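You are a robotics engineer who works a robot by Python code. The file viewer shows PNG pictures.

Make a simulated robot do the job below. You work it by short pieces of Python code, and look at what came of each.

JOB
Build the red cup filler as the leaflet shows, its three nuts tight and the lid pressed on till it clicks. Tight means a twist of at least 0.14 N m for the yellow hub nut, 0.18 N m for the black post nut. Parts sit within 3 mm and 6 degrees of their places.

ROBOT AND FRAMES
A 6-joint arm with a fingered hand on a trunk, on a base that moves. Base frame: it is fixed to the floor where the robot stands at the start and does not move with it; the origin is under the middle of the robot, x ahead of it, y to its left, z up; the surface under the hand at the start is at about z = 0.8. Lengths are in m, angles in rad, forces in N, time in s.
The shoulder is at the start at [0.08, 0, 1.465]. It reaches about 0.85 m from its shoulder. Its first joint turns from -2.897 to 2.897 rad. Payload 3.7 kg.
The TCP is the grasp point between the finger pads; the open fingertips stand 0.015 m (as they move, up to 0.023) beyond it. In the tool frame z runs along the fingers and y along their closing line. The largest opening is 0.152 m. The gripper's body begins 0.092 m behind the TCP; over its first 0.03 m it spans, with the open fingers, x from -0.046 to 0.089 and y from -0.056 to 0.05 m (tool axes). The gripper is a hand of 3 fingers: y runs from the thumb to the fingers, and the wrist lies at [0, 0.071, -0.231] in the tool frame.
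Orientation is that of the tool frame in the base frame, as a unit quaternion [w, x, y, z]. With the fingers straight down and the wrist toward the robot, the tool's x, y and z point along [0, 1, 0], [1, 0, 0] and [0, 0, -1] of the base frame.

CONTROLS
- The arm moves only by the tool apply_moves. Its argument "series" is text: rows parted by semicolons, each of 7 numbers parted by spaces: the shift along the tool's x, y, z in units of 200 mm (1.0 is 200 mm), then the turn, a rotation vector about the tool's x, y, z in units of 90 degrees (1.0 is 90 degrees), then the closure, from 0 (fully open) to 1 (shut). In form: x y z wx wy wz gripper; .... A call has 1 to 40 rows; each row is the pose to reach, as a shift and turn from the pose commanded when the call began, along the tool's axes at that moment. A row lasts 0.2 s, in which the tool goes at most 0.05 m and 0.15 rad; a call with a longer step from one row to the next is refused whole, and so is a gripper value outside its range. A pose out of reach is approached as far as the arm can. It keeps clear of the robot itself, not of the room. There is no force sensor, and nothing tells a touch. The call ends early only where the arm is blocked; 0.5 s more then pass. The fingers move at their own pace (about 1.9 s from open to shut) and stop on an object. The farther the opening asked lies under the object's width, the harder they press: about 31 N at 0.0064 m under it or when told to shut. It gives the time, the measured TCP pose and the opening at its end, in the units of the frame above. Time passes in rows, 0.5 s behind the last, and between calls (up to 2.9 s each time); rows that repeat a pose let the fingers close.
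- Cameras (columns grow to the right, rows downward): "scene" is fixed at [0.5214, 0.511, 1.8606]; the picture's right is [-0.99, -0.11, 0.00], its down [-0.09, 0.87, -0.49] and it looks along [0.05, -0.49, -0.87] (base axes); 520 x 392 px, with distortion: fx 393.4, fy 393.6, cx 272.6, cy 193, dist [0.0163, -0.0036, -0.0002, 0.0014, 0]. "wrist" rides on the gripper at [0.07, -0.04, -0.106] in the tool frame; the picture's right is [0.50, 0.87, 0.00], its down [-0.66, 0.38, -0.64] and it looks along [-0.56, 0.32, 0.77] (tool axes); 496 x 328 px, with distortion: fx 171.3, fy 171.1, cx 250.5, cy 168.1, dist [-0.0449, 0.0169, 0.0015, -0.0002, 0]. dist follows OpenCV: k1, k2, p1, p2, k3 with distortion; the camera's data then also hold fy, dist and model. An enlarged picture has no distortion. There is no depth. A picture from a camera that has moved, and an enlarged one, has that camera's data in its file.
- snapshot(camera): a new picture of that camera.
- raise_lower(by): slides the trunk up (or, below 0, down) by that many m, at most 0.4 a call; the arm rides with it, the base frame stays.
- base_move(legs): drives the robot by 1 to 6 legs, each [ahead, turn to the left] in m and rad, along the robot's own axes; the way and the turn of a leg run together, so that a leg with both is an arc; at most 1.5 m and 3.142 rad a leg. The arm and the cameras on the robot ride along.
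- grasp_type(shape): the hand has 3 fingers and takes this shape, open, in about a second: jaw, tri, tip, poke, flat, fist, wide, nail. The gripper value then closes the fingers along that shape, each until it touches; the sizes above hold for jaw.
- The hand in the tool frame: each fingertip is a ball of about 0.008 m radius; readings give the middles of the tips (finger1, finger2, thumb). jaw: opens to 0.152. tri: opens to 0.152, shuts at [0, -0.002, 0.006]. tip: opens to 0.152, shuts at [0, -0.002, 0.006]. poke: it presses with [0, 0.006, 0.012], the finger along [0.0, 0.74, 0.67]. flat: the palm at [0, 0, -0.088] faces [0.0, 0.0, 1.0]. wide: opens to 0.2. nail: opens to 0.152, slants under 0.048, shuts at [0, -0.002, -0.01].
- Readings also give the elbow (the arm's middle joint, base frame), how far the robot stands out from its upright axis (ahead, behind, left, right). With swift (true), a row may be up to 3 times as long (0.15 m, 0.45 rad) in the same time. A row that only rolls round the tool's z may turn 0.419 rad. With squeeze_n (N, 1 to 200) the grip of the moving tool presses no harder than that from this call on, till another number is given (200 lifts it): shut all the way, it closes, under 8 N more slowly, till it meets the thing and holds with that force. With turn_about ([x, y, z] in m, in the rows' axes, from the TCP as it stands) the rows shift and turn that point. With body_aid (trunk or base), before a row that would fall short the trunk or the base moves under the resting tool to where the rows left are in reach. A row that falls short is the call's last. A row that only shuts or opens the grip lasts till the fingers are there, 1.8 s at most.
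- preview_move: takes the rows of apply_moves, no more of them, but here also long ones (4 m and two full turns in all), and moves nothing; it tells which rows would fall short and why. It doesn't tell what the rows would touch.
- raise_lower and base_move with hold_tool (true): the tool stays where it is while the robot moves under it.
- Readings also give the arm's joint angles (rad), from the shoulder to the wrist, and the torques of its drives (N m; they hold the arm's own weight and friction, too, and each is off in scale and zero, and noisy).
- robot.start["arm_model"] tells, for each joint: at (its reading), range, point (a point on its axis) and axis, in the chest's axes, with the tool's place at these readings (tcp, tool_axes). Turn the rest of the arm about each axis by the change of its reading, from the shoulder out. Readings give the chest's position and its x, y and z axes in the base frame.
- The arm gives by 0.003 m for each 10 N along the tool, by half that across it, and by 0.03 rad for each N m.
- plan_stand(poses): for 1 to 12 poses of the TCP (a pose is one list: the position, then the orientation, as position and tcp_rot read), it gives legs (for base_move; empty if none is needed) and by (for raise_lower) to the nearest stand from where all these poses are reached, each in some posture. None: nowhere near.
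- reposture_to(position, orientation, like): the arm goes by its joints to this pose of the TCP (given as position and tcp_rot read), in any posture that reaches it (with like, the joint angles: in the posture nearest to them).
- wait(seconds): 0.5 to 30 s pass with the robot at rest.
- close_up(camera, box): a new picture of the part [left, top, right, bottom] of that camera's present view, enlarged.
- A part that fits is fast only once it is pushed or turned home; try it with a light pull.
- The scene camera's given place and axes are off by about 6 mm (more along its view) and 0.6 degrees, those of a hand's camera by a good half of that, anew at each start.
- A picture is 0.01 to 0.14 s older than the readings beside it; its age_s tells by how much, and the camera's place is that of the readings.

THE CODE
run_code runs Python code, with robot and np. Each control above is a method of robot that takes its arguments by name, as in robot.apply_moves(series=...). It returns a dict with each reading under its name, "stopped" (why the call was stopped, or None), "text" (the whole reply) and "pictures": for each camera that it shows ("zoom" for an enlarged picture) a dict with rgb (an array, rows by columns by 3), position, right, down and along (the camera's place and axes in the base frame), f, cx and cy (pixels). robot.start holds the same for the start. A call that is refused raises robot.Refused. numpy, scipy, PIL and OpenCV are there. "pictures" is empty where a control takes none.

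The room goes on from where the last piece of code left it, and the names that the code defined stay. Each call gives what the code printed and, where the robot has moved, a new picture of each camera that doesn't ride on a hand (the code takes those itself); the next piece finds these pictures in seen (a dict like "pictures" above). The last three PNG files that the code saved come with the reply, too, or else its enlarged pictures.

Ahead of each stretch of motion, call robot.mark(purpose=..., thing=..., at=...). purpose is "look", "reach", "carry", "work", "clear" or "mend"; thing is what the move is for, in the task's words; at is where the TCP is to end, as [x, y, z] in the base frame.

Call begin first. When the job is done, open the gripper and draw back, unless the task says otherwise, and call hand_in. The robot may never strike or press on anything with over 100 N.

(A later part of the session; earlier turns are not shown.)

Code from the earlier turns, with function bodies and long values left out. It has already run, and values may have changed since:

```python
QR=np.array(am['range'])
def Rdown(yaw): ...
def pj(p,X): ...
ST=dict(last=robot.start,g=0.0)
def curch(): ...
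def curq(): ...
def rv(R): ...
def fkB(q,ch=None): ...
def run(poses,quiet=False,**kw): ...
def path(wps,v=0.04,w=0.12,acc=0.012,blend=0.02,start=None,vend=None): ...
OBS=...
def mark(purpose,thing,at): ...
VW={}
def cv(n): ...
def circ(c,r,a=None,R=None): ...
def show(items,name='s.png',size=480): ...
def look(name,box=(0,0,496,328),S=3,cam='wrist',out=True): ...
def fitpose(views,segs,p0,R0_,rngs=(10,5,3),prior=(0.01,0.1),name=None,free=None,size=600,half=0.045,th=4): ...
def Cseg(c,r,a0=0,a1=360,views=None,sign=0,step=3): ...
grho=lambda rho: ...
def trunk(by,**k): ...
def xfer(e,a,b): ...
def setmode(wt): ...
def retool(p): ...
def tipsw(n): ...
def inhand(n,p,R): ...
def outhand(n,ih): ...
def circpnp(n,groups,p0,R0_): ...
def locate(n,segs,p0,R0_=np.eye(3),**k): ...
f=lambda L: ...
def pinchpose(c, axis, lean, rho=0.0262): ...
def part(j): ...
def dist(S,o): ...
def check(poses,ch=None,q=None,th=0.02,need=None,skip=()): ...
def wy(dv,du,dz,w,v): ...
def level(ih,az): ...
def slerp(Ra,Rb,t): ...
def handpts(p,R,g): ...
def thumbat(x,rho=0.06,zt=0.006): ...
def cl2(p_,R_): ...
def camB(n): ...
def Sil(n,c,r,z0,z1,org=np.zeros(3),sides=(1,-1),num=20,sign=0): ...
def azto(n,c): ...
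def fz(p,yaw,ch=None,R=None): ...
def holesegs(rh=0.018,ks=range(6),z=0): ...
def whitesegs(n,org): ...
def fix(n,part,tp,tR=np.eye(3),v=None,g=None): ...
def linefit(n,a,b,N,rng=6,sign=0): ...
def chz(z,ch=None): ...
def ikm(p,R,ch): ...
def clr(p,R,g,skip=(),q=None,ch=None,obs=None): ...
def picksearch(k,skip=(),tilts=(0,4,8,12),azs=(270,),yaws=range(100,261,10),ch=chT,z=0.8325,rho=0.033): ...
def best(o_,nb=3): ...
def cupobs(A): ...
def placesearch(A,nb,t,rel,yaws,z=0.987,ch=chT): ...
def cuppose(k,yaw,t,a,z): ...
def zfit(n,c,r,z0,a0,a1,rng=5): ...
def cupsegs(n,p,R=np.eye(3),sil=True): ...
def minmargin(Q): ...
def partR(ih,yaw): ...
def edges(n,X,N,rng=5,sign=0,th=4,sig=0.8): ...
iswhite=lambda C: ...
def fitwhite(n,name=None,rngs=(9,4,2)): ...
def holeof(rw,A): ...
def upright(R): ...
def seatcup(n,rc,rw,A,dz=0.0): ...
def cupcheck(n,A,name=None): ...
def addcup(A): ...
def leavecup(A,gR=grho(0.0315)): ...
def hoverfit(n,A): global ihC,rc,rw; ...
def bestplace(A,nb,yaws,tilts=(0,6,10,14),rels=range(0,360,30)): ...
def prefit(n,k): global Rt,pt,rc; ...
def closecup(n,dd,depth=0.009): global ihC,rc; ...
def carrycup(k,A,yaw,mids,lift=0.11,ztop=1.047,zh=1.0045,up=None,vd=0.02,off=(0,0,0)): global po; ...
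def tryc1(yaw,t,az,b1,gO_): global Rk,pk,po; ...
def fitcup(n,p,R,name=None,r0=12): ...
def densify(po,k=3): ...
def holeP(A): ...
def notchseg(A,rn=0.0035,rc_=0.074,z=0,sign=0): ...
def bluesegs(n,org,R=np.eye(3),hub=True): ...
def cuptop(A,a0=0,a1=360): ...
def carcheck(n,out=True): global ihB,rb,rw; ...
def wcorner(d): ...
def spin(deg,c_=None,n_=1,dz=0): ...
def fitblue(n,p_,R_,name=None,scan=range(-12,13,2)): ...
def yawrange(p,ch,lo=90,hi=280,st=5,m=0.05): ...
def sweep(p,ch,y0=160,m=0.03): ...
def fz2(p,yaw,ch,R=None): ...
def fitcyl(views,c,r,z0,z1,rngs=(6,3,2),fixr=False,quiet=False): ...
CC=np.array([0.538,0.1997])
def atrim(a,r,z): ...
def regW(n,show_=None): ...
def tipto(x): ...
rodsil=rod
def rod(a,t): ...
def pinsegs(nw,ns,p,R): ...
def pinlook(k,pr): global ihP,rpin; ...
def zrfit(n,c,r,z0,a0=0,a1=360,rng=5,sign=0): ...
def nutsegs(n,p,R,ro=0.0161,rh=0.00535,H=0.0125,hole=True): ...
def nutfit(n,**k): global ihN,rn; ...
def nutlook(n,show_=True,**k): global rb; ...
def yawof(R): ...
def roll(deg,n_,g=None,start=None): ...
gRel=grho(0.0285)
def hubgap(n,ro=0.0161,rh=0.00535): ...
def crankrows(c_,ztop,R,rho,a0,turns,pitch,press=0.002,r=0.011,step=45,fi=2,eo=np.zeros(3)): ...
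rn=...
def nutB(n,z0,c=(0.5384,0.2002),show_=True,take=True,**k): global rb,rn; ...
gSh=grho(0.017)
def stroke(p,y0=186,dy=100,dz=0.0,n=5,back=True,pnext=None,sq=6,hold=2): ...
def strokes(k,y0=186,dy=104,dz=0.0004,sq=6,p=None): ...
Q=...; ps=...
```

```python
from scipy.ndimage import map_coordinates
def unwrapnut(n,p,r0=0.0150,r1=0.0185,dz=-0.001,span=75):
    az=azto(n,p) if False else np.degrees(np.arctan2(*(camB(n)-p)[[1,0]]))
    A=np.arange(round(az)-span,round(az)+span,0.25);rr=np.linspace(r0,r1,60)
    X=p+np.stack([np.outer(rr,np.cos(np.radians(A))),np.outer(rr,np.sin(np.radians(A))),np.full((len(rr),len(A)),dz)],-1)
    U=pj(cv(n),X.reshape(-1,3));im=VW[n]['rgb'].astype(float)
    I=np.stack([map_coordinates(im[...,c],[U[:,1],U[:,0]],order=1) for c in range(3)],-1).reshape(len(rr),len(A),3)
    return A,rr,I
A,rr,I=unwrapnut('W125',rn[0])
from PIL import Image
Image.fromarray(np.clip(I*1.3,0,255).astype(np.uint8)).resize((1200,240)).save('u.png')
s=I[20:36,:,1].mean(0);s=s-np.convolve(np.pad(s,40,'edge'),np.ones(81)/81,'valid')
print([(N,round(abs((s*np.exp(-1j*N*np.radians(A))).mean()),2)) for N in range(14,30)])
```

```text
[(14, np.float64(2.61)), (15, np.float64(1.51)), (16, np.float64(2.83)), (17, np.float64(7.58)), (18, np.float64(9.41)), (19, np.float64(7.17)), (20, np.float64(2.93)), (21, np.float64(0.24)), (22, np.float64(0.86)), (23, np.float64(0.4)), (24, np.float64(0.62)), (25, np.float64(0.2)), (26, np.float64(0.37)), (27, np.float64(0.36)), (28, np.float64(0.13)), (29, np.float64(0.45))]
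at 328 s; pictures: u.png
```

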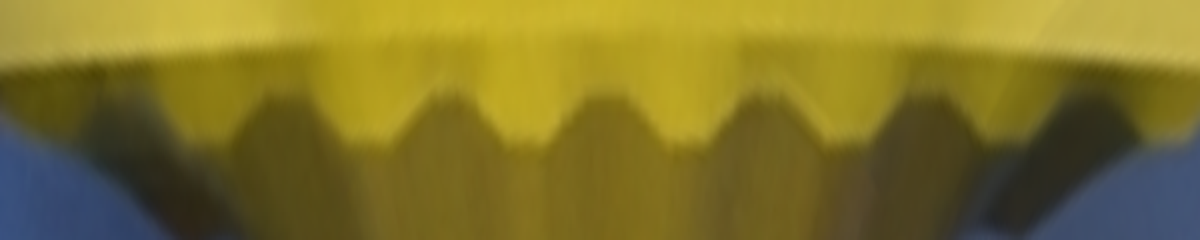

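```python
def kphase(n,p,N=18,r0=0.0161,r1=0.0170,dz=-0.001,span=50):
    A,rr,I=unwrapnut(n,p,r0,r1,dz,span);s=I[:,:,1].mean(0);s=(s-s.mean())*np.hanning(len(s))
    c=(s*np.exp(-1j*N*np.radians(A))).mean();return round((-np.degrees(np.angle(c))/N)%(360/N),1),round(abs(c),1)
print('phase before',kphase('W125',rn[0]))
ps=strokes(1,dy=110,dz=0.0003)[:7]
mark('work','yellow hub nut',ps[-1][0])
r=run(ps,squeeze_n=6)
z=nutB('W126',0.0282);print('phase',kphase('W126',rn[0]))
s=robot.snapshot(camera='wrist');print([k for k in s])
```

```text
phase before (np.float64(15.6), np.float64(5.1))
t 330.1 tcp [0.5363 0.2005 1.0195] err mm [-0.192   0.4598 -1.225 ] rot err deg [-0.36  0.2   0.05] w 0.0335 stop None
  q [-0.136, 0.944, 0.0, 0.555, -0.564, -1.937, -0.965] tau [1.33, 13.28, -0.01, 2.59, -0.54, -0.75, -0.13] chest [-0.0221  0.0058  1.4768] tips [[0.0203, 0.0107, 0.0052], [-0.02, 0.0119, 0.0049], [-0.0002, -0.0241, 0.0049]]
fit [0.5379 0.1993 1.0214] rot deg [-0.12  0.13 -0.  ] med res 0.16 n 134
W126 nut-disc mm [-0.28 -0.34 28.75] disc [0.5382 0.1996 0.9927] disc yaw -0.97
phase (np.float64(16.2), np.float64(2.9))
['stopped', 'text', 'taken', 'pictures']
at 330 s; pictures: scene, s.png
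```

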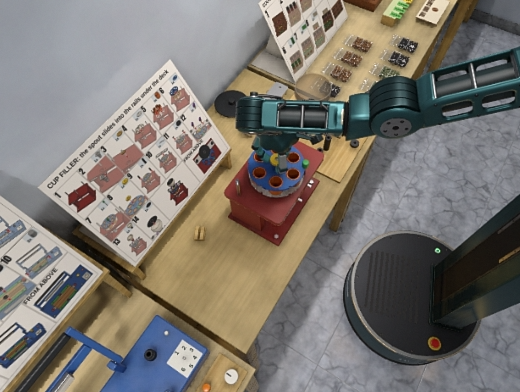

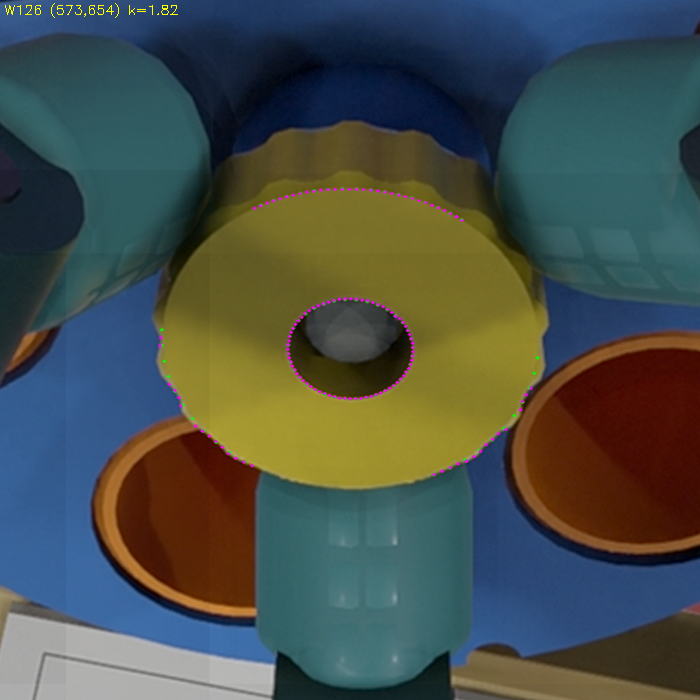

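```python
def jaxes(q=None,ch=None):
    q=curq() if q is None else q;ch=ch or curch();p0,R0_=fkB(q,ch);J=[]
    for j in range(7):
        dq=q.copy();dq[j]+=1e-5;p1,R1=fkB(dq,ch);J.append(np.r_[(p1-p0),rv(R1@R0_.T)]/1e-5)
    return np.array(J)
print(jaxes().round(3))
p1=ST['p'].copy();p2=np.array([0.5367,0.2,1.0210])
ps=[(p1,ST['R'],gRel)]+[(p1,Rdown(76+18.5*i),gRel) for i in range(1,5)]+[(p2,Rdown(150),grho(0.0245))]
mark('work','yellow hub nut',p2)
run(ps,squeeze_n=14)
r=run([(p2,Rdown(150),0.9)]*2)
z=nutB('W127',0.0285);print('phase',kphase('W127',rn[0]));print(tipsw('W127')[0])
```

```text
[[ 0.171 -0.483 -0.    -0.001 -0.    -1.   ]
 [ 0.411  0.198  0.509  0.434 -0.901 -0.   ]
 [ 0.     0.     0.     0.    -0.     0.   ]
 [ 0.256  0.123  0.212  0.434 -0.901 -0.   ]
 [-0.105  0.208 -0.056  0.899  0.433 -0.072]
 [ 0.209  0.083 -0.041  0.401 -0.745  0.533]
 [ 0.091 -0.023 -0.    -0.157 -0.629 -0.761]]
t 333.9 tcp [0.5363 0.2008 1.0193] err mm [-0.4273  0.774  -1.7   ] rot err deg [-0.25 -0.07  0.12] w 0.0361 stop None
  q [-0.145, 0.557, 0.0, 1.319, -0.572, -1.457, -2.222] tau [0.36, 12.62, 0.65, 4.22, -0.47, 0.98, -0.01] chest [-0.0229  0.0046  1.475 ] tips [[0.0195, 0.0109, 0.0054], [-0.0187, 0.0103, 0.0037], [0.0002, -0.0234, 0.0052]]
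t 334.6 tcp [0.5364 0.2008 1.0193] err mm [-0.3366  0.8161 -1.7   ] rot err deg [-0.25 -0.07  0.12] w 0.0353 stop None
  q [-0.145, 0.557, 0.0, 1.319, -0.572, -1.457, -2.222] tau [-0.16, 12.47, -0.02, 3.72, -0.59, 1.05, 0.01] chest [-0.023   0.0045  1.475 ] tips [[0.0195, 0.0109, 0.0054], [-0.0188, 0.01, 0.0042], [0.0002, -0.0234, 0.0052]]
fit [0.5379 0.2001 1.021 ] rot deg [-0.01 -0.02 -0.  ] med res 0.16 n 135
W127 nut-disc mm [-0.37 -0.09 28.66] disc [0.5383 0.2001 0.9924] disc yaw -0.82
phase (np.float64(15.7), np.float64(3.4))
[0.5371 0.2003 1.0189]
at 335 s; pictures: scene, s.png
```

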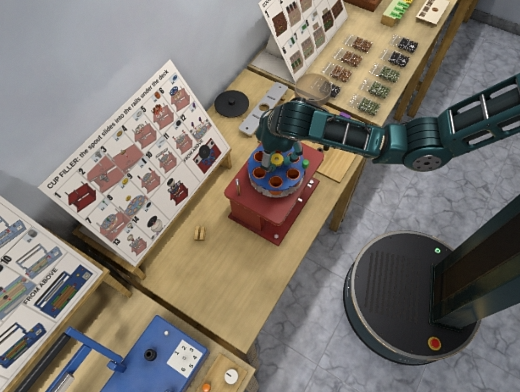

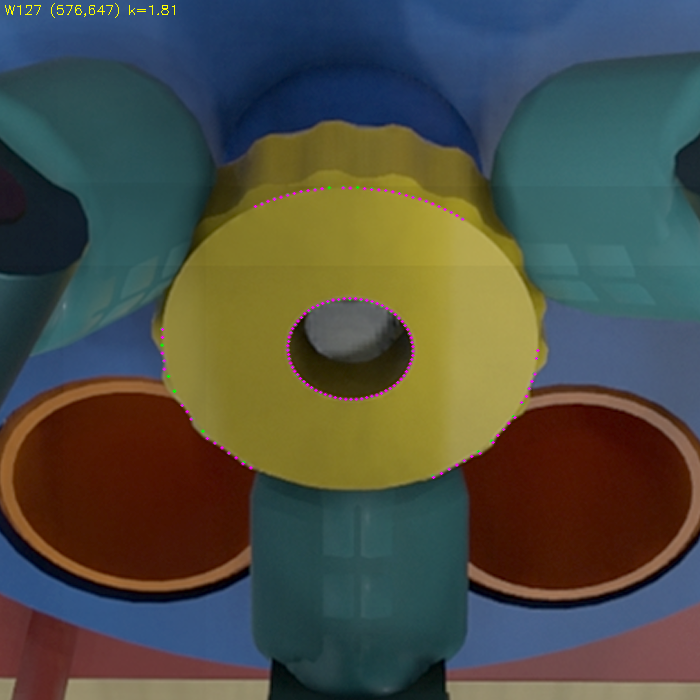

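```python
r=run(roll(-16,4))
z=nutB('W128',0.0285);print('phase',kphase('W128',rn[0]));print(tipsw('W128')[0])
```

```text
t 335.8 tcp [0.5382 0.2023 1.0199] err mm [ 1.4985  2.3268 -1.1   ] rot err deg [-0.22 -0.29  0.54] w 0.0356 stop None
  q [-0.161, 0.614, 0.0, 1.215, -0.665, -1.578, -1.969] tau [0.11, 13.23, -0.3, 3.29, -0.66, 0.41, 0.09] chest [-0.0228  0.0055  1.4755] tips [[0.0195, 0.0109, 0.0054], [-0.0188, 0.01, 0.0042], [0.0002, -0.0234, 0.0052]]
fit [0.5385 0.2008 1.0216] rot deg [-0.03 -0.08 -0.  ] med res 0.17 n 135
W128 nut-disc mm [-0.31 -0.01 28.54] disc [0.5388 0.2008 0.9931] disc yaw -0.89
phase (np.float64(4.9), np.float64(3.9))
[0.5379 0.2012 1.0196]
at 336 s; pictures: scene, s.png
```

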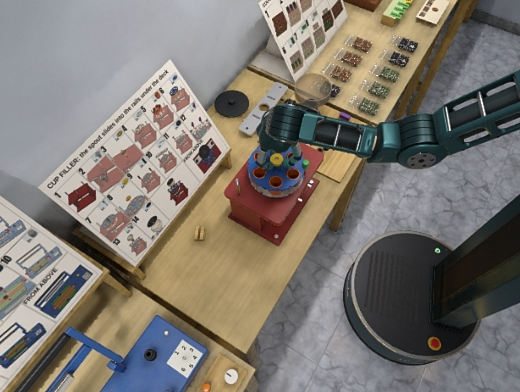

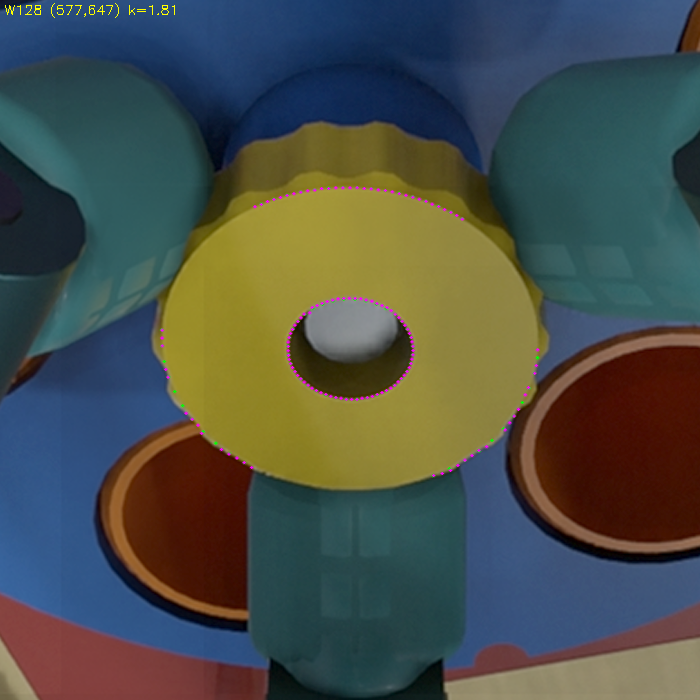

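```python
r=run(roll(-12,3))
z=nutB('W129',0.0285,show_=False);print('phase',kphase('W129',rn[0]))
r=run(roll(-12,3))
z=nutB('W130',0.0285);print('phase',kphase('W130',rn[0]));print(tipsw('W130')[0])
```

```text
t 336.9 tcp [0.5386 0.2024 1.0201] err mm [ 1.9035  2.4041 -0.9   ] rot err deg [-0.3  -0.16  0.87] w 0.036 stop None
  q [-0.168, 0.667, 0.0, 1.115, -0.703, -1.67, -1.78] tau [0.48, 12.91, 0.1, 3.35, -0.64, 0.17, 0.12] chest [-0.0228  0.0053  1.4755] tips [[0.0195, 0.0109, 0.0054], [-0.0188, 0.01, 0.0042], [0.0002, -0.0234, 0.0052]]
fit [0.5387 0.2004 1.0216] rot deg [-0.16  0.04 -0.  ] med res 0.14 n 134
W129 nut-disc mm [-0.23 -0.1  28.66] disc [0.5389 0.2005 0.9929] disc yaw -0.94
phase (np.float64(0.2), np.float64(5.2))
t 338.0 tcp [0.5359 0.2015 1.0214] err mm [-0.7634  1.5     0.4   ] rot err deg [-0.41  0.08  0.94] w 0.0359 stop None
  q [-0.168, 0.724, 0.0, 1.004, -0.714, -1.768, -1.587] tau [0.91, 14.44, -0.12, 3.73, -1.01, -0.12, 0.2] chest [-0.0233  0.0072  1.4749] tips [[0.0177, 0.0099, 0.0042], [-0.0182, 0.0114, 0.0035], [0.0001, -0.024, 0.0048]]
fit [0.5382 0.1999 1.0215] rot deg [-0.02  0.08 -0.  ] med res 0.13 n 133
W130 nut-disc mm [-0.15 -0.11 28.53] disc [0.5384 0.2    0.993 ] disc yaw -0.98
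phase (np.float64(0.2), np.float64(6.2))
[0.5361 0.201  1.0201]
at 338 s; pictures: scene, s.png
```

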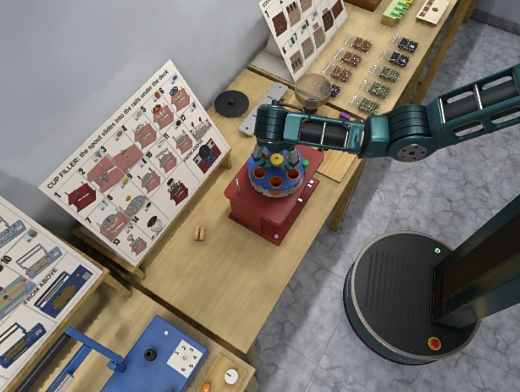

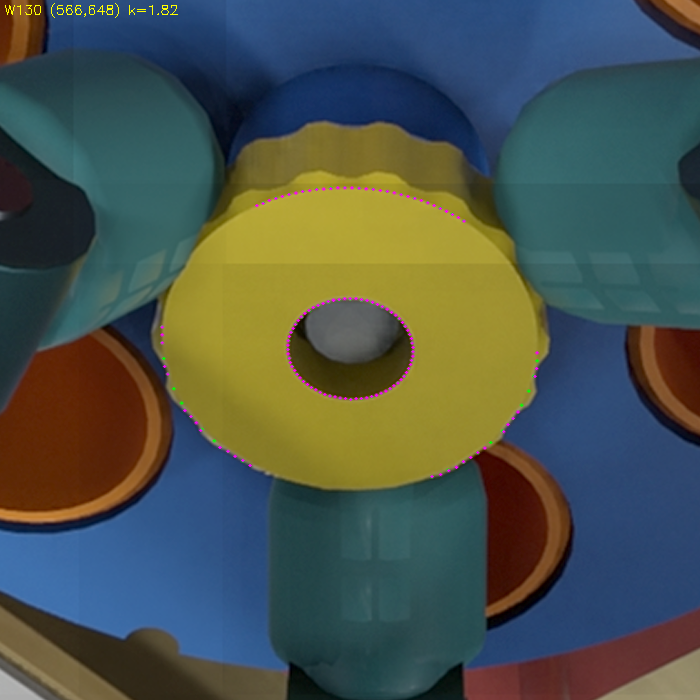

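```python
print([ (k,v['rgb'].shape) for k,v in VW.items() if k.startswith('S')])
a=look('S131',(40,60,230,270),S=6,cam='scene')
b=look('W131',S=3)
```

```text
[('S1', (880, 960, 3)), ('S2', (500, 650, 3)), ('S5', (900, 800, 3)), ('S6', (600, 600, 3)), ('S7', (600, 600, 3)), ('S9', (720, 720, 3)), ('S10', (700, 700, 3)), ('S11', (700, 700, 3)), ('S12', (700, 700, 3)), ('S13', (700, 700, 3)), ('S14', (640, 720, 3)), ('S29', (480, 544, 3)), ('S30', (700, 700, 3)), ('S58', (480, 540, 3)), ('S74', (840, 1080, 3)), ('S78', (840, 1080, 3)), ('S81', (540, 600, 3)), ('S92', (420, 420, 3)), ('S94', (420, 420, 3)), ('S95', (420, 420, 3)), ('S96', (420, 420, 3)), ('S98', (420, 420, 3)), ('S99', (420, 420, 3)), ('S100', (420, 420, 3)), ('S101', (420, 420, 3)), ('S102', (420, 420, 3)), ('S103', (420, 420, 3)), ('S104', (420, 420, 3)), ('S105', (360, 360, 3)), ('S117', (270, 270, 3))]
at 338 s; pictures: S131.png, W131.png
```

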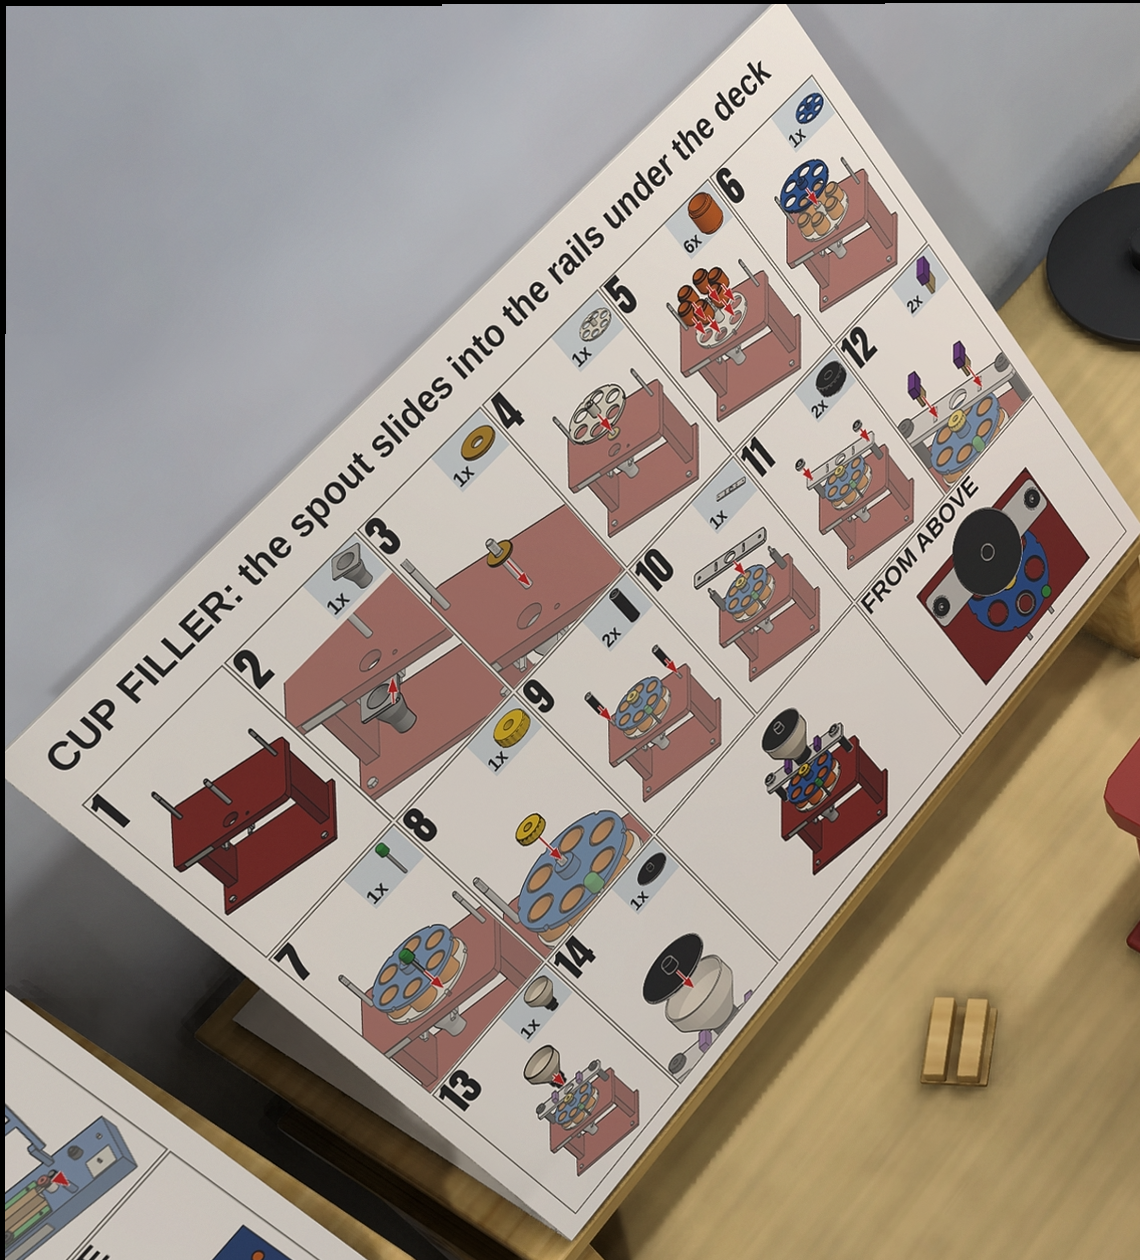

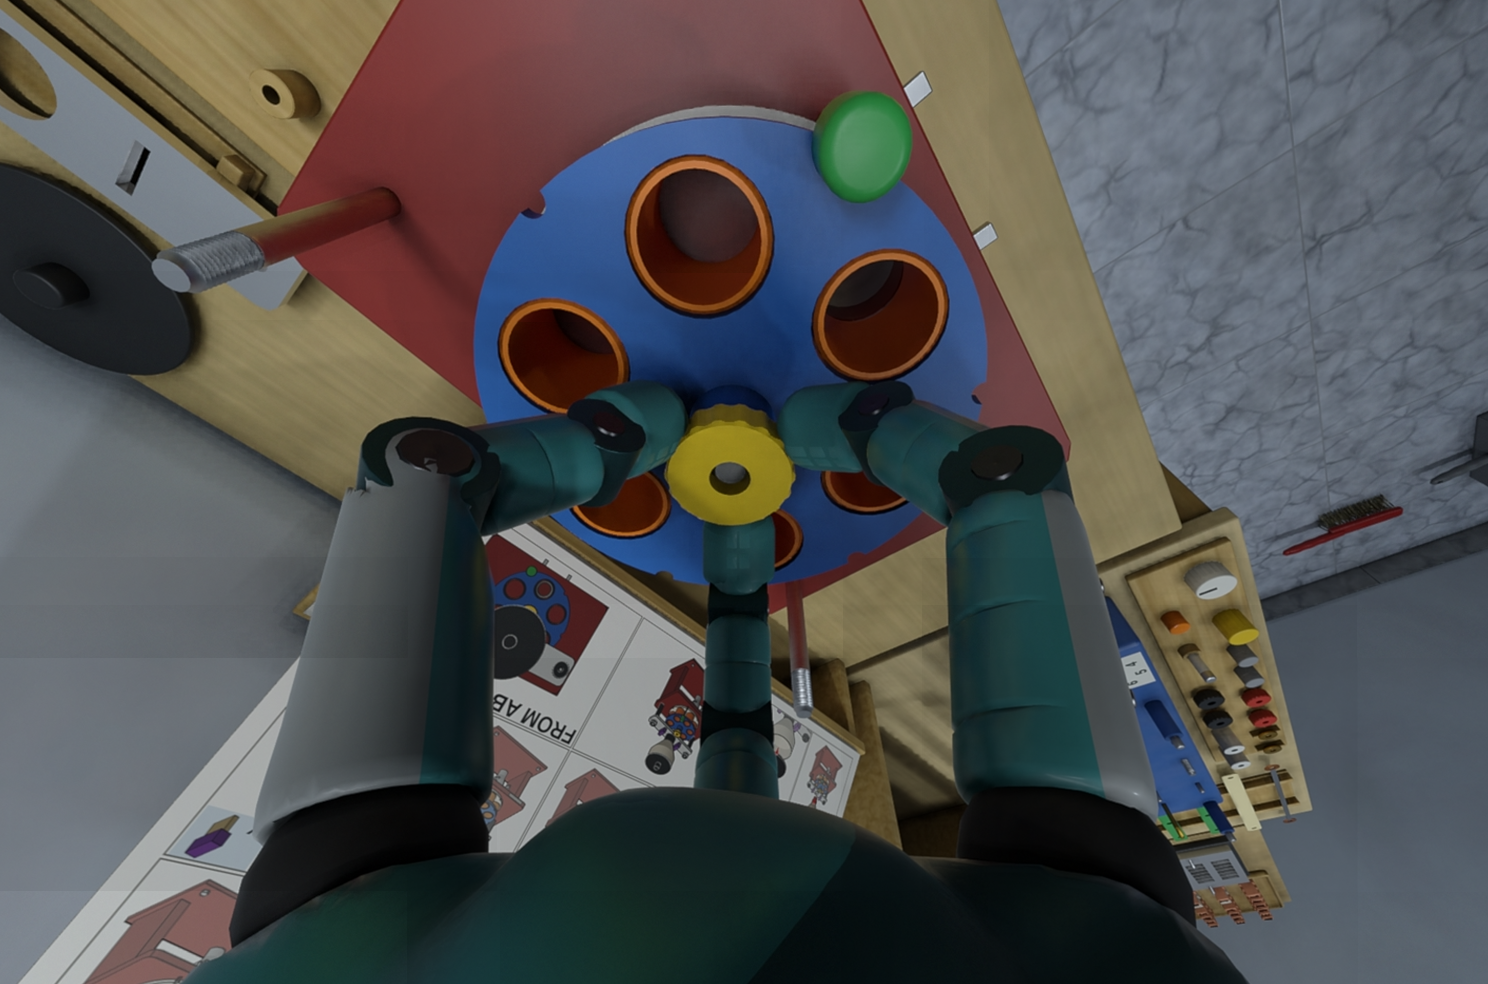

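```python
SP1=np.array([0.4922,0.0147]);SP2=np.array([0.4923,-0.0398]);PR=np.array([0.5868,0.094]);PL=np.array([0.5871,0.3039])
print({k:v for k,v in OBS.items()})
ch=curch();gS=grho(0.024)
for nm,P,zs in (('sp1',SP1,(0.8625,0.95,1.05)),('sp2',SP2,(0.8625,0.95,1.05)),('R',PR,(1.0,1.04,1.085)),('L',PL,(1.0,1.04,1.085))):
    for z in zs:
        p=np.r_[P,z];row=[]
        for y in range(80,200,10):
            q,m=ikm(p,Rdown(y),ch)
            row.append('%d:%s'%(y,'--' if m<0 else '%.2f/%d'%(m,clr(p,Rdown(y),gS,skip=('sp1','sp2','postR','postL') if nm[0]!='s' else (nm,),q=q,ch=ch)[0]*1000)))
        print(nm,z,' '.join(row))
```

```text
{'table': ('b', [0.376, -1.2, 0.74], [0.93, 1.4, 0.8005]), 'tray': ('b', [0.395, -0.2, 0.8], [0.699, 0.05, 0.8108]), 'deck': ('rb', [0.4525, 0.074, 0.936], [0.628, 0.3248, 0.95], 0.011), 'legR': ('b', [0.518, 0.085, 0.8], [0.62, 0.105, 0.94]), 'legL': ('b', [0.518, 0.294, 0.8], [0.62, 0.313, 0.94]), 'postR': ('c', [0.5866, 0.0943], 0.004, 0.95, 1.026), 'postL': ('c', [0.5868, 0.304], 0.004, 0.95, 1.026), 'postC': ('c', array([0.538 , 0.1997]), 0.005, 0.95, 1.019), 'hopper': ('c', array([ 0.607 , -0.1402]), 0.058, 0.903, 0.935), 'sp1': ('c', [0.4923, -0.0398], 0.0105, 0.8, 0.867), 'sp2': ('c', array([0.4919, 0.0153]), 0.0105, 0.8, 0.867), 'wall': ('b', [0.915, -1, 0], [1.2, 1.4, 2]), 'railL': ('b', [0.442, 0.2225, 0.9275], [0.52, 0.234, 0.931]), 'railR': ('b', [0.442, 0.166, 0.9275], [0.52, 0.176, 0.931]), 'leaf': ('r', array([0.7887, 0.3801, 1.0336]), array([[-0.8675,  0.    ,  0.4975],
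       [ 0.    ,  1.    ,  0.    ],
       [ 0.4975,  0.    ,  0.8675]]), array([0.005 , 0.2098, 0.1506])), 'shelf': ('b', [0.707, 0.165, 0.888], [0.9, 0.605, 0.903]), 'bar1': ('r', array([0.6622, 0.4049, 0.809 ]), array([[ 0.4695,  0.8829,  0.    ],
       [-0.8829,  0.4695,  0.    ],
       [ 0.    ,  0.    ,  1.    ]]), array([0.0197, 0.0049, 0.004 ])), 'plate': ('r', array([0.6693, 0.4087, 0.8025]), array([[ 0.4695,  0.8829,  0.    ],
       [-0.8829,  0.4695,  0.    ],
       [ 0.    ,  0.    ,  1.    ]]), array([0.0195, 0.0165, 0.002 ])), 'baseplate': ('b', [0.4525, 0.074, 0.8], [0.628, 0.325, 0.807]), 'white': ('c', array([0.538 , 0.1997]), 0.074, 0.953, 0.9935), 'leaf2': ('r', array([ 0.789, -0.445,  0.935]), array([[-0.8675,  0.    ,  0.4975],
       [ 0.    ,  1.    ,  0.    ],
       [ 0.4975,  0.    ,  0.8675]]), array([0.006, 0.21 , 0.15 ])), 'prop2': ('b', [0.72, -0.62, 0.81], [0.9, -0.27, 1.0]), 'table2': ('b', [0.375, -1.0, 0.76], [0.915, -0.225, 0.805]), 'lid': ('c', array([ 0.855, -0.036]), 0.06, 0.8, 0.815), 'knob': ('c', array([ 0.855, -0.036]), 0.011, 0.8, 0.832), 'bridge': ('b', [0.722, -0.196, 0.8], [0.775, 0.05, 0.822]), 'bhub': ('c', array([0.538 , 0.1997]), 0.0125, 0.99, 1.0075), 'socket': ('c', array([0.6572, 0.0093]), 0.009, 0.8, 0.828), 'pinh': ('c', array([0.4736, 0.1626]), 0.009, 0.95, 1.012), 'hop0': ('c', array([ 0.607 , -0.1402]), np.float64(0.02883333333333334), np.float64(0.855), np.float64(0.863)), 'hop1': ('c', array([ 0.607 , -0.1402]), np.float64(0.03466666666666668), np.float64(0.863), np.float64(0.871)), 'hop2': ('c', array([ 0.607 , -0.1402]), np.float64(0.040500000000000015), np.float64(0.871), np.float64(0.879)), 'hop3': ('c', array([ 0.607 , -0.1402]), np.float64(0.04633333333333336), np.float64(0.879), np.float64(0.887)), 'hop4':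 ('c', array([ 0.607 , -0.1402]), np.float64(0.052166666666666694), np.float64(0.887), np.float64(0.895)), 'hop5': ('c', array([ 0.607 , -0.1402]), np.float64(0.05800000000000003), np.float64(0.895), np.float64(0.903)), 'hopn': ('c', array([ 0.607 , -0.1402]), 0.023, 0.81, 0.855), 'peg': ('c', array([0.5718, 0.0045]), 0.0102, 0.8, 0.827)}
sp1 0.8625 80:0.51/4 90:0.56/4 100:0.64/4 110:0.72/4 120:0.82/4 130:0.92/4 140:0.83/4 150:0.61/4 160:0.36/4 170:0.09/4 180:-- 190:--
sp1 0.95 80:0.18/22 90:0.26/28 100:0.35/22 110:0.44/17 120:0.54/14 130:0.63/11 140:0.64/9 150:0.45/9 160:0.25/9 170:0.03/11 180:-- 190:--
sp1 1.05 80:-- 90:0.00/74 100:0.09/73 110:0.18/74 120:0.26/77 130:0.33/81 140:0.40/86 150:0.33/89 160:0.16/90 170:-- 180:-- 190:--
sp2 0.8625 80:0.57/5 90:0.63/5 100:0.71/5 110:0.80/5 120:0.90/5 130:0.90/5 140:0.68/5 150:0.44/5 160:0.17/5 170:-- 180:-- 190:--
sp2 0.95 80:0.25/68 90:0.33/67 100:0.43/63 110:0.52/59 120:0.61/56 130:0.70/54 140:0.51/54 150:0.31/55 160:0.10/57 170:-- 180:-- 190:--
sp2 1.05 80:-- 90:0.07/116 100:0.16/113 110:0.24/111 120:0.32/111 130:0.39/113 140:0.37/116 150:0.21/118 160:0.04/119 170:-- 180:-- 190:--
R 1.0 80:-- 90:0.39/9 100:0.41/13 110:0.47/18 120:0.54/18 130:0.61/13 140:0.69/9 150:0.61/6 160:0.42/4 170:0.22/3 180:0.00/3 190:--
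R 1.04 80:0.19/35 90:0.22/36 100:0.28/38 110:0.35/40 120:0.42/40 130:0.50/38 140:0.57/36 150:0.55/35 160:0.37/34 170:0.18/34 180:-- 190:--
R 1.085 80:0.04/77 90:0.10/78 100:0.17/79 110:0.24/80 120:0.31/80 130:0.38/79 140:0.45/78 150:0.49/77 160:0.32/77 170:0.15/77 180:-- 190:--
L 1.0 80:-- 90:-- 100:-- 110:-- 120:-- 130:-- 140:-- 150:-- 160:0.36/5 170:0.57/3 180:0.53/1 190:0.28/2
L 1.04 80:-- 90:-- 100:-- 110:-- 120:-- 130:-- 140:-- 150:0.51/35 160:0.68/34 170:0.66/33 180:0.45/33 190:0.24/33
L 1.085 80:-- 90:-- 100:-- 110:-- 120:-- 130:-- 140:0.57/79 150:0.60/78 160:0.65/77 170:0.58/77 180:0.39/77 190:0.20/77
at 338 s; pictures: none, as the robot has not moved
```

```python
OBS['ynut']=('c',CC[:2].copy(),0.017,1.008,1.022)
SPa=np.array([0.4920,0.0150]);SPb=np.array([0.4923,-0.0398])
for y in (85,90,95,100,105,110,120): print(y,[ (round(clr(np.r_[SPa,z],Rdown(y),gS,skip=('sp2',))[0]*1000),clr(np.r_[SPa,z],Rdown(y),gS,skip=('sp2',))[1:]) for z in (0.8625,0.88,0.9,0.92,0.95)])
p0=ST['p'].copy()
ps0=[(p0,ST['R'],gRel)]
ps=path([(p0+[0,0,0.035],Rdown(110),gRel,0.02),(np.r_[SPa+[0.003,-0.004],1.045],Rdown(110),gS),(np.r_[SPa,0.96],Rdown(97),gS),(np.r_[SPa,0.892],Rdown(95),gS,0.025)],v=0.045,blend=0.025,start=ps0[-1])
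Q=check(ps0+ps);print(minmargin(Q),len(ps))
```

```text
85 [(3, ('sp1', 'fing')), (10, ('sp1', 'fing')), (19, ('deck', 'fing')), (20, ('deck', 'fing')), (25, ('deck', 'fing'))]
90 [(2, ('sp1', 'fing')), (10, ('sp1', 'fing')), (20, ('deck', 'fing')), (22, ('deck', 'fing')), (28, ('deck', 'fing'))]
95 [(2, ('sp1', 'fing')), (10, ('sp1', 'fing')), (16, ('deck', 'fing')), (18, ('deck', 'fing')), (25, ('deck', 'fing'))]
100 [(3, ('sp1', 'fing')), (10, ('sp1', 'fing')), (12, ('deck', 'fing')), (15, ('deck', 'fing')), (22, ('deck', 'fing'))]
105 [(4, ('sp1', 'fing')), (11, ('deck', 'fing')), (8, ('deck', 'fing')), (12, ('deck', 'fing')), (20, ('deck', 'fing'))]
110 [(6, ('sp1', 'fing')), (8, ('deck', 'fing')), (5, ('deck', 'fing')), (9, ('deck', 'fing')), (18, ('deck', 'fing'))]
120 [(9, ('deck', 'fing')), (4, ('deck', 'fing')), (0, ('deck', 'fing')), (4, ('deck', 'fing')), (14, ('deck', 'fing'))]
rows 14 ik err 2e-05 limit margin 0.123 max step 0.17 end q [ 0.19  0.45  0.    1.03 -0.7  -1.52 -1.48]
  near: {'deck': (15.4, 12, 'fing'), 'postC': (14.6, 0, 'fing'), 'sp1': (16.7, 13, 'fing'), 'sp2': (14.6, 13, 'fing'), 'white': (11.8, 0, 'fing'), 'bhub': (8.9, 0, 'fing'), 'ynut': (2.6, 0, 'fing')}
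0.12323013728998733 13
at 338 s; pictures: none, as the robot has not moved
```

```python
OBS['br1']=('b',[0.470,-0.122,0.8],[0.512,-0.098,0.87]);OBS['br2']=('b',[0.470,-0.182,0.8],[0.512,-0.158,0.87])
for y in (85,90,95,100,105,110,120): print(y,[ (round(clr(np.r_[SPb,z],Rdown(y),gS,skip=('sp1',))[0]*1000),clr(np.r_[SPb,z],Rdown(y),gS,skip=('sp1',))[1]) for z in (0.8625,0.88,0.9,0.92,0.95)])
ps=path([(p0+[0,0,0.035],Rdown(110),gRel,0.02),(np.r_[SPb+[0.003,0.015],1.04],Rdown(110),gS),(np.r_[SPb,0.95],Rdown(102),gS),(np.r_[SPb,0.892],Rdown(100),gS,0.025)],v=0.045,blend=0.03,start=ps0[-1])
Q=check(ps0+ps,need=0.002);print(minmargin(Q),len(ps))
mark('clear','yellow hub nut',p0+[0,0,0.035]);run(ps0+ps[:3],quiet=True) if False else None
run(ps0,quiet=True)
mark('reach','black spacer',np.r_[SPb,0.8625]);run(ps)
look('W132',S=3);print(tipsw('W132')[0])
```

```text
85 [(12, 'br1'), (21, 'br1'), (30, 'br1'), (45, 'br1'), (70, 'hopper')]
90 [(12, 'br1'), (21, 'br1'), (30, 'br1'), (45, 'br1'), (68, 'hopper')]
95 [(12, 'br1'), (21, 'br1'), (30, 'br1'), (45, 'br1'), (65, 'hopper')]
100 [(13, 'br1'), (21, 'br1'), (31, 'br1'), (45, 'br1'), (63, 'hopper')]
105 [(13, 'br1'), (21, 'sp2'), (31, 'br1'), (45, 'br1'), (61, 'hopper')]
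110 [(14, 'br1'), (19, 'sp2'), (29, 'sp2'), (45, 'sp2'), (59, 'hopper')]
120 [(7, 'sp2'), (15, 'sp2'), (27, 'sp2'), (42, 'hopper'), (57, 'hopper')]
rows 15 ik err 2e-05 limit margin 0.129 max step 0.12 end q [ 0.32  0.41  0.    1.09 -0.7  -1.4  -1.66]
  near: {'postC': (14.6, 0, 'fing'), 'sp1': (14.7, 14, 'fing'), 'white': (11.8, 0, 'fing'), 'bhub': (8.9, 0, 'fing'), 'ynut': (2.6, 0, 'fing')}
0.12884463802236623 14
t 342.2 tcp [ 0.4937 -0.0388  0.8919] err mm [ 1.3751  1.0116 -0.1   ] rot err deg [-0.29  0.15  0.36] w 0.0324 stop None
  q [0.309, 0.417, 0.0, 1.075, -0.703, -1.398, -1.658] tau [-0.26, 8.78, -0.19, 3.31, -0.64, -0.06, -0.19] chest [-0.0229  0.005   1.4755] tips [[0.0205, 0.0118, 0.006], [-0.0217, 0.0122, 0.006], [-0.0004, -0.0257, 0.0054]]
[ 0.4935 -0.0395  0.8917]
at 342 s; pictures: scene, W132.png
```

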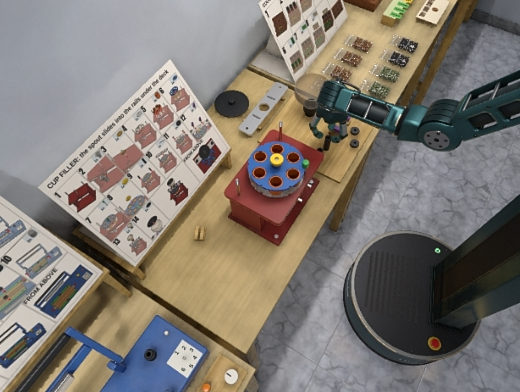

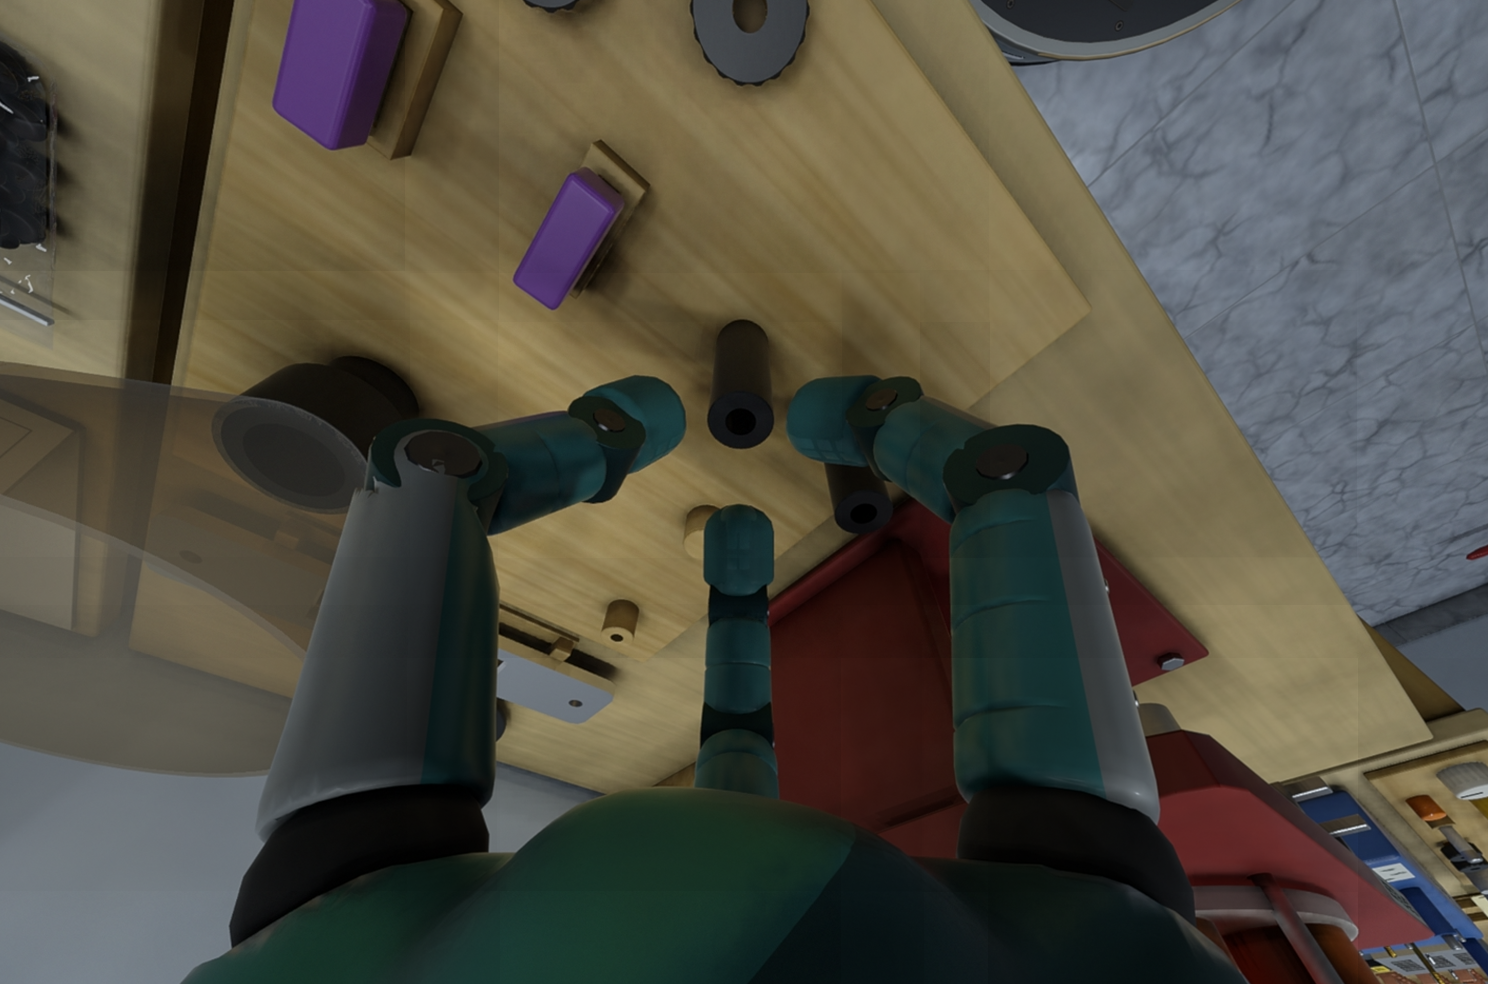

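```python
look('W132z',(200,80,320,200),S=6,out=False)
show([('W132z',(0.4923,-0.0398,0.845),0.04,[circ(np.array([0.4923,-0.0398,0.867]),0.01),circ(np.array([0.4923,-0.0398,0.811]),0.01)])],'s.png',size=800)
```

```text
at 342 s; pictures: s.png
```

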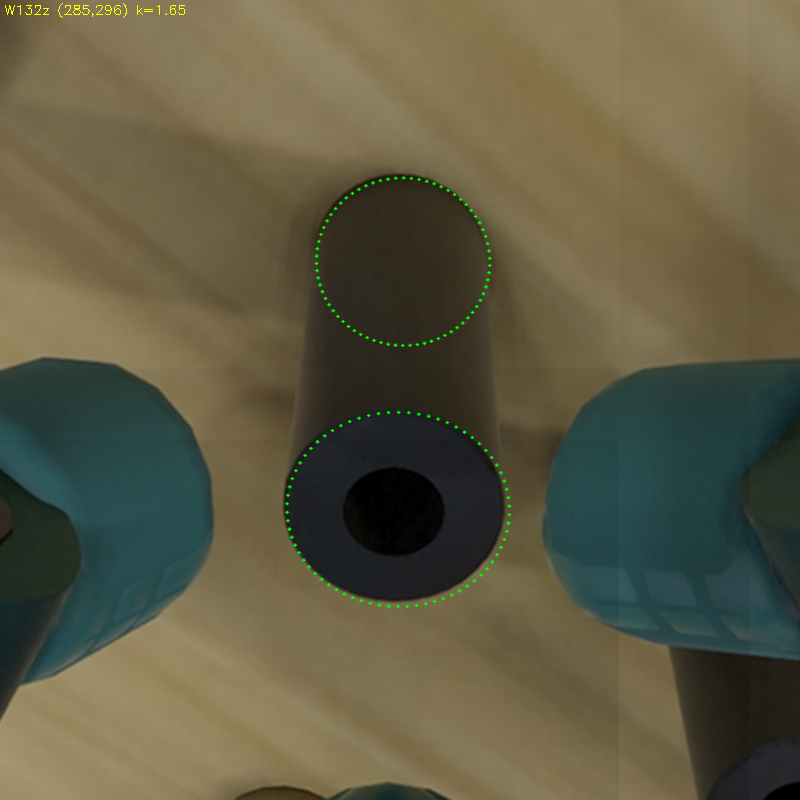

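```python
def spsegs(n,p,R,L=0.056,r=0.010,rh=0.0045,sil=True,bot=True,z1=None):
    d=R.T@(camB(n)-p);az=np.degrees(np.arctan2(d[1],d[0]))
    sg=[Cseg([0,0,0],r,az+100,az+260,step=3),Cseg([0,0,0],rh,step=6)]
    if sil: sg+=rodsil(n,p,R,r,-L+0.002,z1 or -0.003)
    if bot: sg.append(Cseg([0,0,-L],r,az-70,az+70,step=3))
    return sg
p_=np.array([0.4921,-0.0399,0.867])
for L in (0.054,0.055,0.056,0.057,0.058):
    rs=fitpose(['W132z'],spsegs('W132z',p_,np.eye(3),L=L),p_,np.eye(3),rngs=(6,3,2),prior=(0.003,0.003,0.003,0.0005,0.0005,0.001),th=2);print(L,rs[0][2]-L)
rs=fitpose(['W132z'],spsegs('W132z',p_,np.eye(3)),p_,np.eye(3),rngs=(6,3,2),prior=(0.003,0.003,0.003,0.0005,0.0005,0.001),th=2,name='s.png',half=0.04,size=800)
print(tipsw('W132z')[0],ST['p'])
```

```text
fit [ 0.493  -0.0398  0.8656] rot deg [-0.82  1.1   0.  ] med res 0.17 n 163
0.054 0.8115771034641243
fit [ 0.4931 -0.0397  0.8653] rot deg [-0.6   0.84  0.  ] med res 0.16 n 164
0.055 0.8103131498483747
fit [ 0.4932 -0.0396  0.8651] rot deg [-0.38  0.57  0.  ] med res 0.2 n 171
0.056 0.8090643257877629
fit [ 0.4933 -0.0395  0.8649] rot deg [-0.14  0.29  0.  ] med res 0.26 n 172
0.057 0.8079470688121715
fit [ 0.4934 -0.0394  0.8647] rot deg [0.   0.01 0.  ] med res 0.29 n 171
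0.058 0.8067121283390098
fit [ 0.4932 -0.0396  0.8651] rot deg [-0.38  0.57  0.  ] med res 0.2 n 171
[ 0.4935 -0.0395  0.8917] [ 0.4923 -0.0398  0.892 ]
at 342 s; pictures: s.png
```

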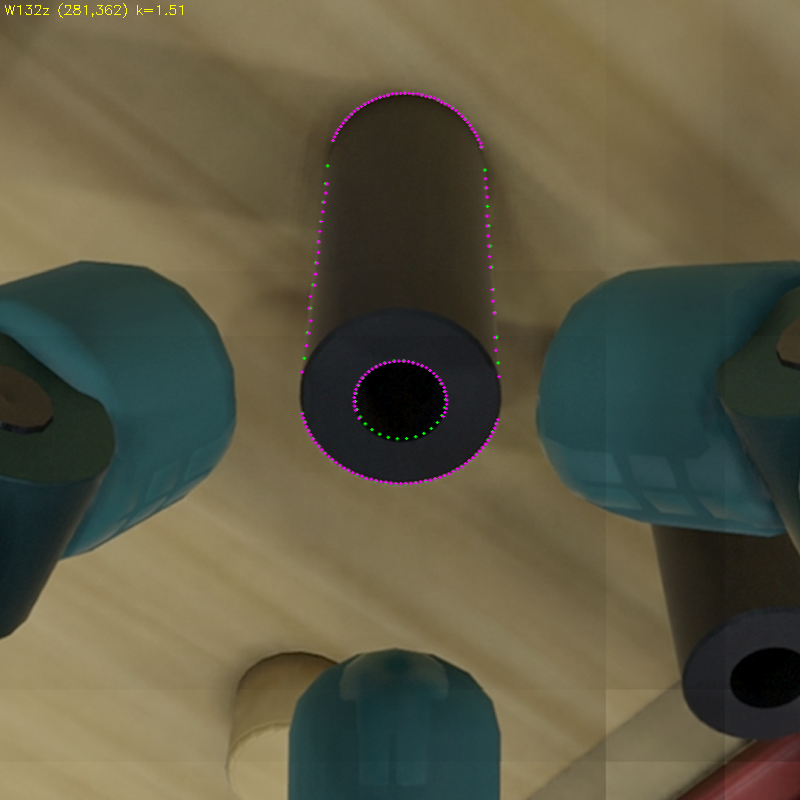

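```python
pg=np.array([0.4917,-0.0400,0.8615])
ps=path([(pg,Rdown(100),gS)],v=0.015);Q=check(ps)
run(ps)
look('W133',(200,80,320,200),S=6,out=False)
p_=np.array([0.4926,-0.0397,0.8665])
rs=fitpose(['W133'],spsegs('W133',p_,np.eye(3),r=0.0099),p_,np.eye(3),rngs=(10,4,2),prior=(0.003,0.003,0.003,0.0005,0.0005,0.001),th=2,name='s.png',half=0.04,size=800)
print(tipsw('W133')[0],inhand('W133',*rs)[0])
```

```text
rows 3 ik err 0.0 limit margin 0.633 max step 0.08 end q [ 0.31  0.44  0.    0.91 -0.72 -1.29 -1.56]
  near: {'sp1': (4.7, 2, 'fing'), 'br1': (11.9, 2, 'fing')}
t 343.3 tcp [ 0.4923 -0.039   0.8622] err mm [0.6273 1.0284 0.7   ] rot err deg [-0.29  0.15  0.36] w 0.0324 stop None
  q [0.309, 0.449, 0.0, 0.908, -0.724, -1.293, -1.567] tau [-0.24, 9.25, 0.14, 2.84, -0.51, 0.03, -0.13] chest [-0.0229  0.0053  1.4755] tips [[0.0205, 0.0118, 0.006], [-0.0217, 0.0122, 0.006], [-0.0004, -0.0257, 0.0054]]
fit [ 0.4922 -0.0403  0.8664] rot deg [-0.41  0.54  0.  ] med res 0.33 n 170
[ 0.4922 -0.0403  0.8621] [-0.      0.0001 -0.0043]
at 343 s; pictures: scene, s.png
```

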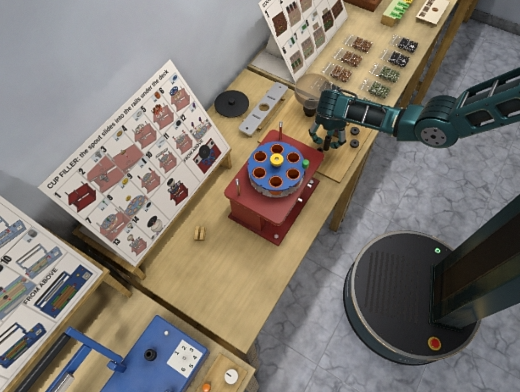

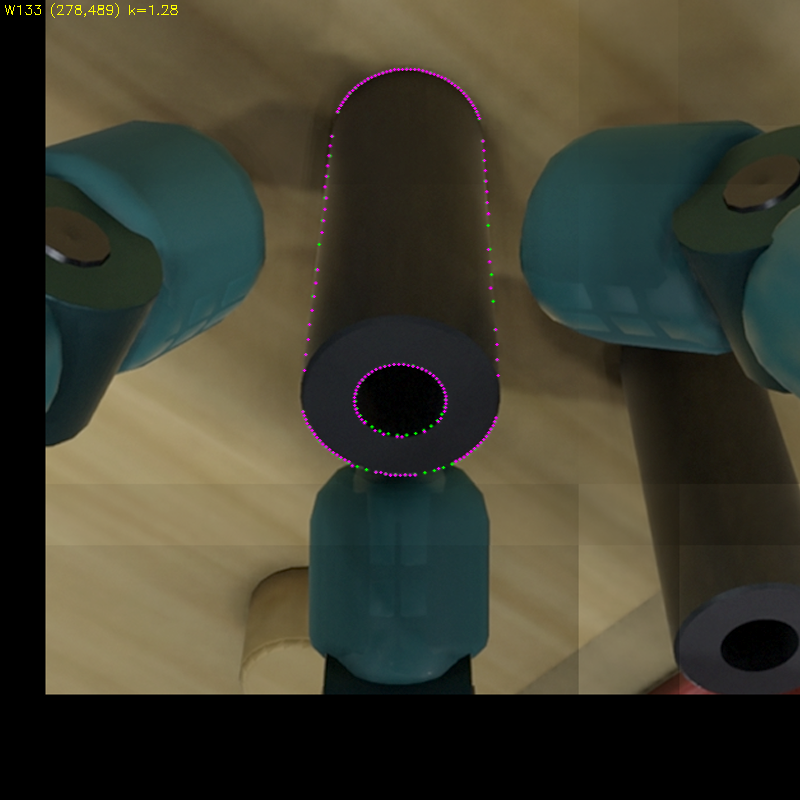

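```python
for L in (0.057,0.0575,0.058):
    rs0=fitpose(['W133'],spsegs('W133',rs[0],np.eye(3),r=0.0099,L=L),rs[0],np.eye(3),rngs=(4,2),prior=(0.003,0.003,0.003,0.05,0.05,0.001),th=2)
run([(ST['p'],ST['R'],grho(0.0185)),(ST['p'],ST['R'],0.97),(ST['p'],ST['R'],0.97)],squeeze_n=8)
LS=0.0575
def spfit(n,p_,R_,name='s.png',**k):
    return fitpose([n],spsegs(n,p_,R_,r=0.0099,L=LS,**k),p_,R_,rngs=(10,4,2),prior=(0.002,0.002,0.002,0.05,0.05,0.001),th=2,name=name,half=0.04,size=800)
look('W134',(190,90,310,210),S=6,out=False)
rs=spfit('W134',*rs0);ihS=inhand('W134',*rs);print(ihS[0],tipsw('W134')[0])
```

```text
fit [ 0.4924 -0.0401  0.866 ] rot deg [-0.18  0.31 -0.  ] med res 0.39 n 170
fit [ 0.4925 -0.04    0.8659] rot deg [-0.05  0.16 -0.  ] med res 0.43 n 169
fit [ 0.4926 -0.04    0.8658] rot deg [0.05 0.01 0.  ] med res 0.4 n 170
t 344.7 tcp [ 0.4926 -0.0402  0.862 ] err mm [ 0.8592 -0.1866  0.5   ] rot err deg [-0.29  0.15  0.36] w 0.0191 stop None
  q [0.311, 0.447, 0.0, 0.906, -0.724, -1.292, -1.566] tau [-0.22, 9.77, 0.4, 2.73, -0.52, 0.04, -0.11] chest [-0.023   0.0051  1.4755] tips [[0.0142, 0.0077, 0.0048], [-0.0148, 0.0084, 0.0053], [-0.0005, -0.016, 0.0048]]
fit [ 0.4936 -0.0395  0.867 ] rot deg [-0.06 -0.16  0.  ] med res 0.36 n 155
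[-0.0014  0.0004 -0.0053] [ 0.4923 -0.0401  0.8616]
at 345 s; pictures: scene, s.png
```

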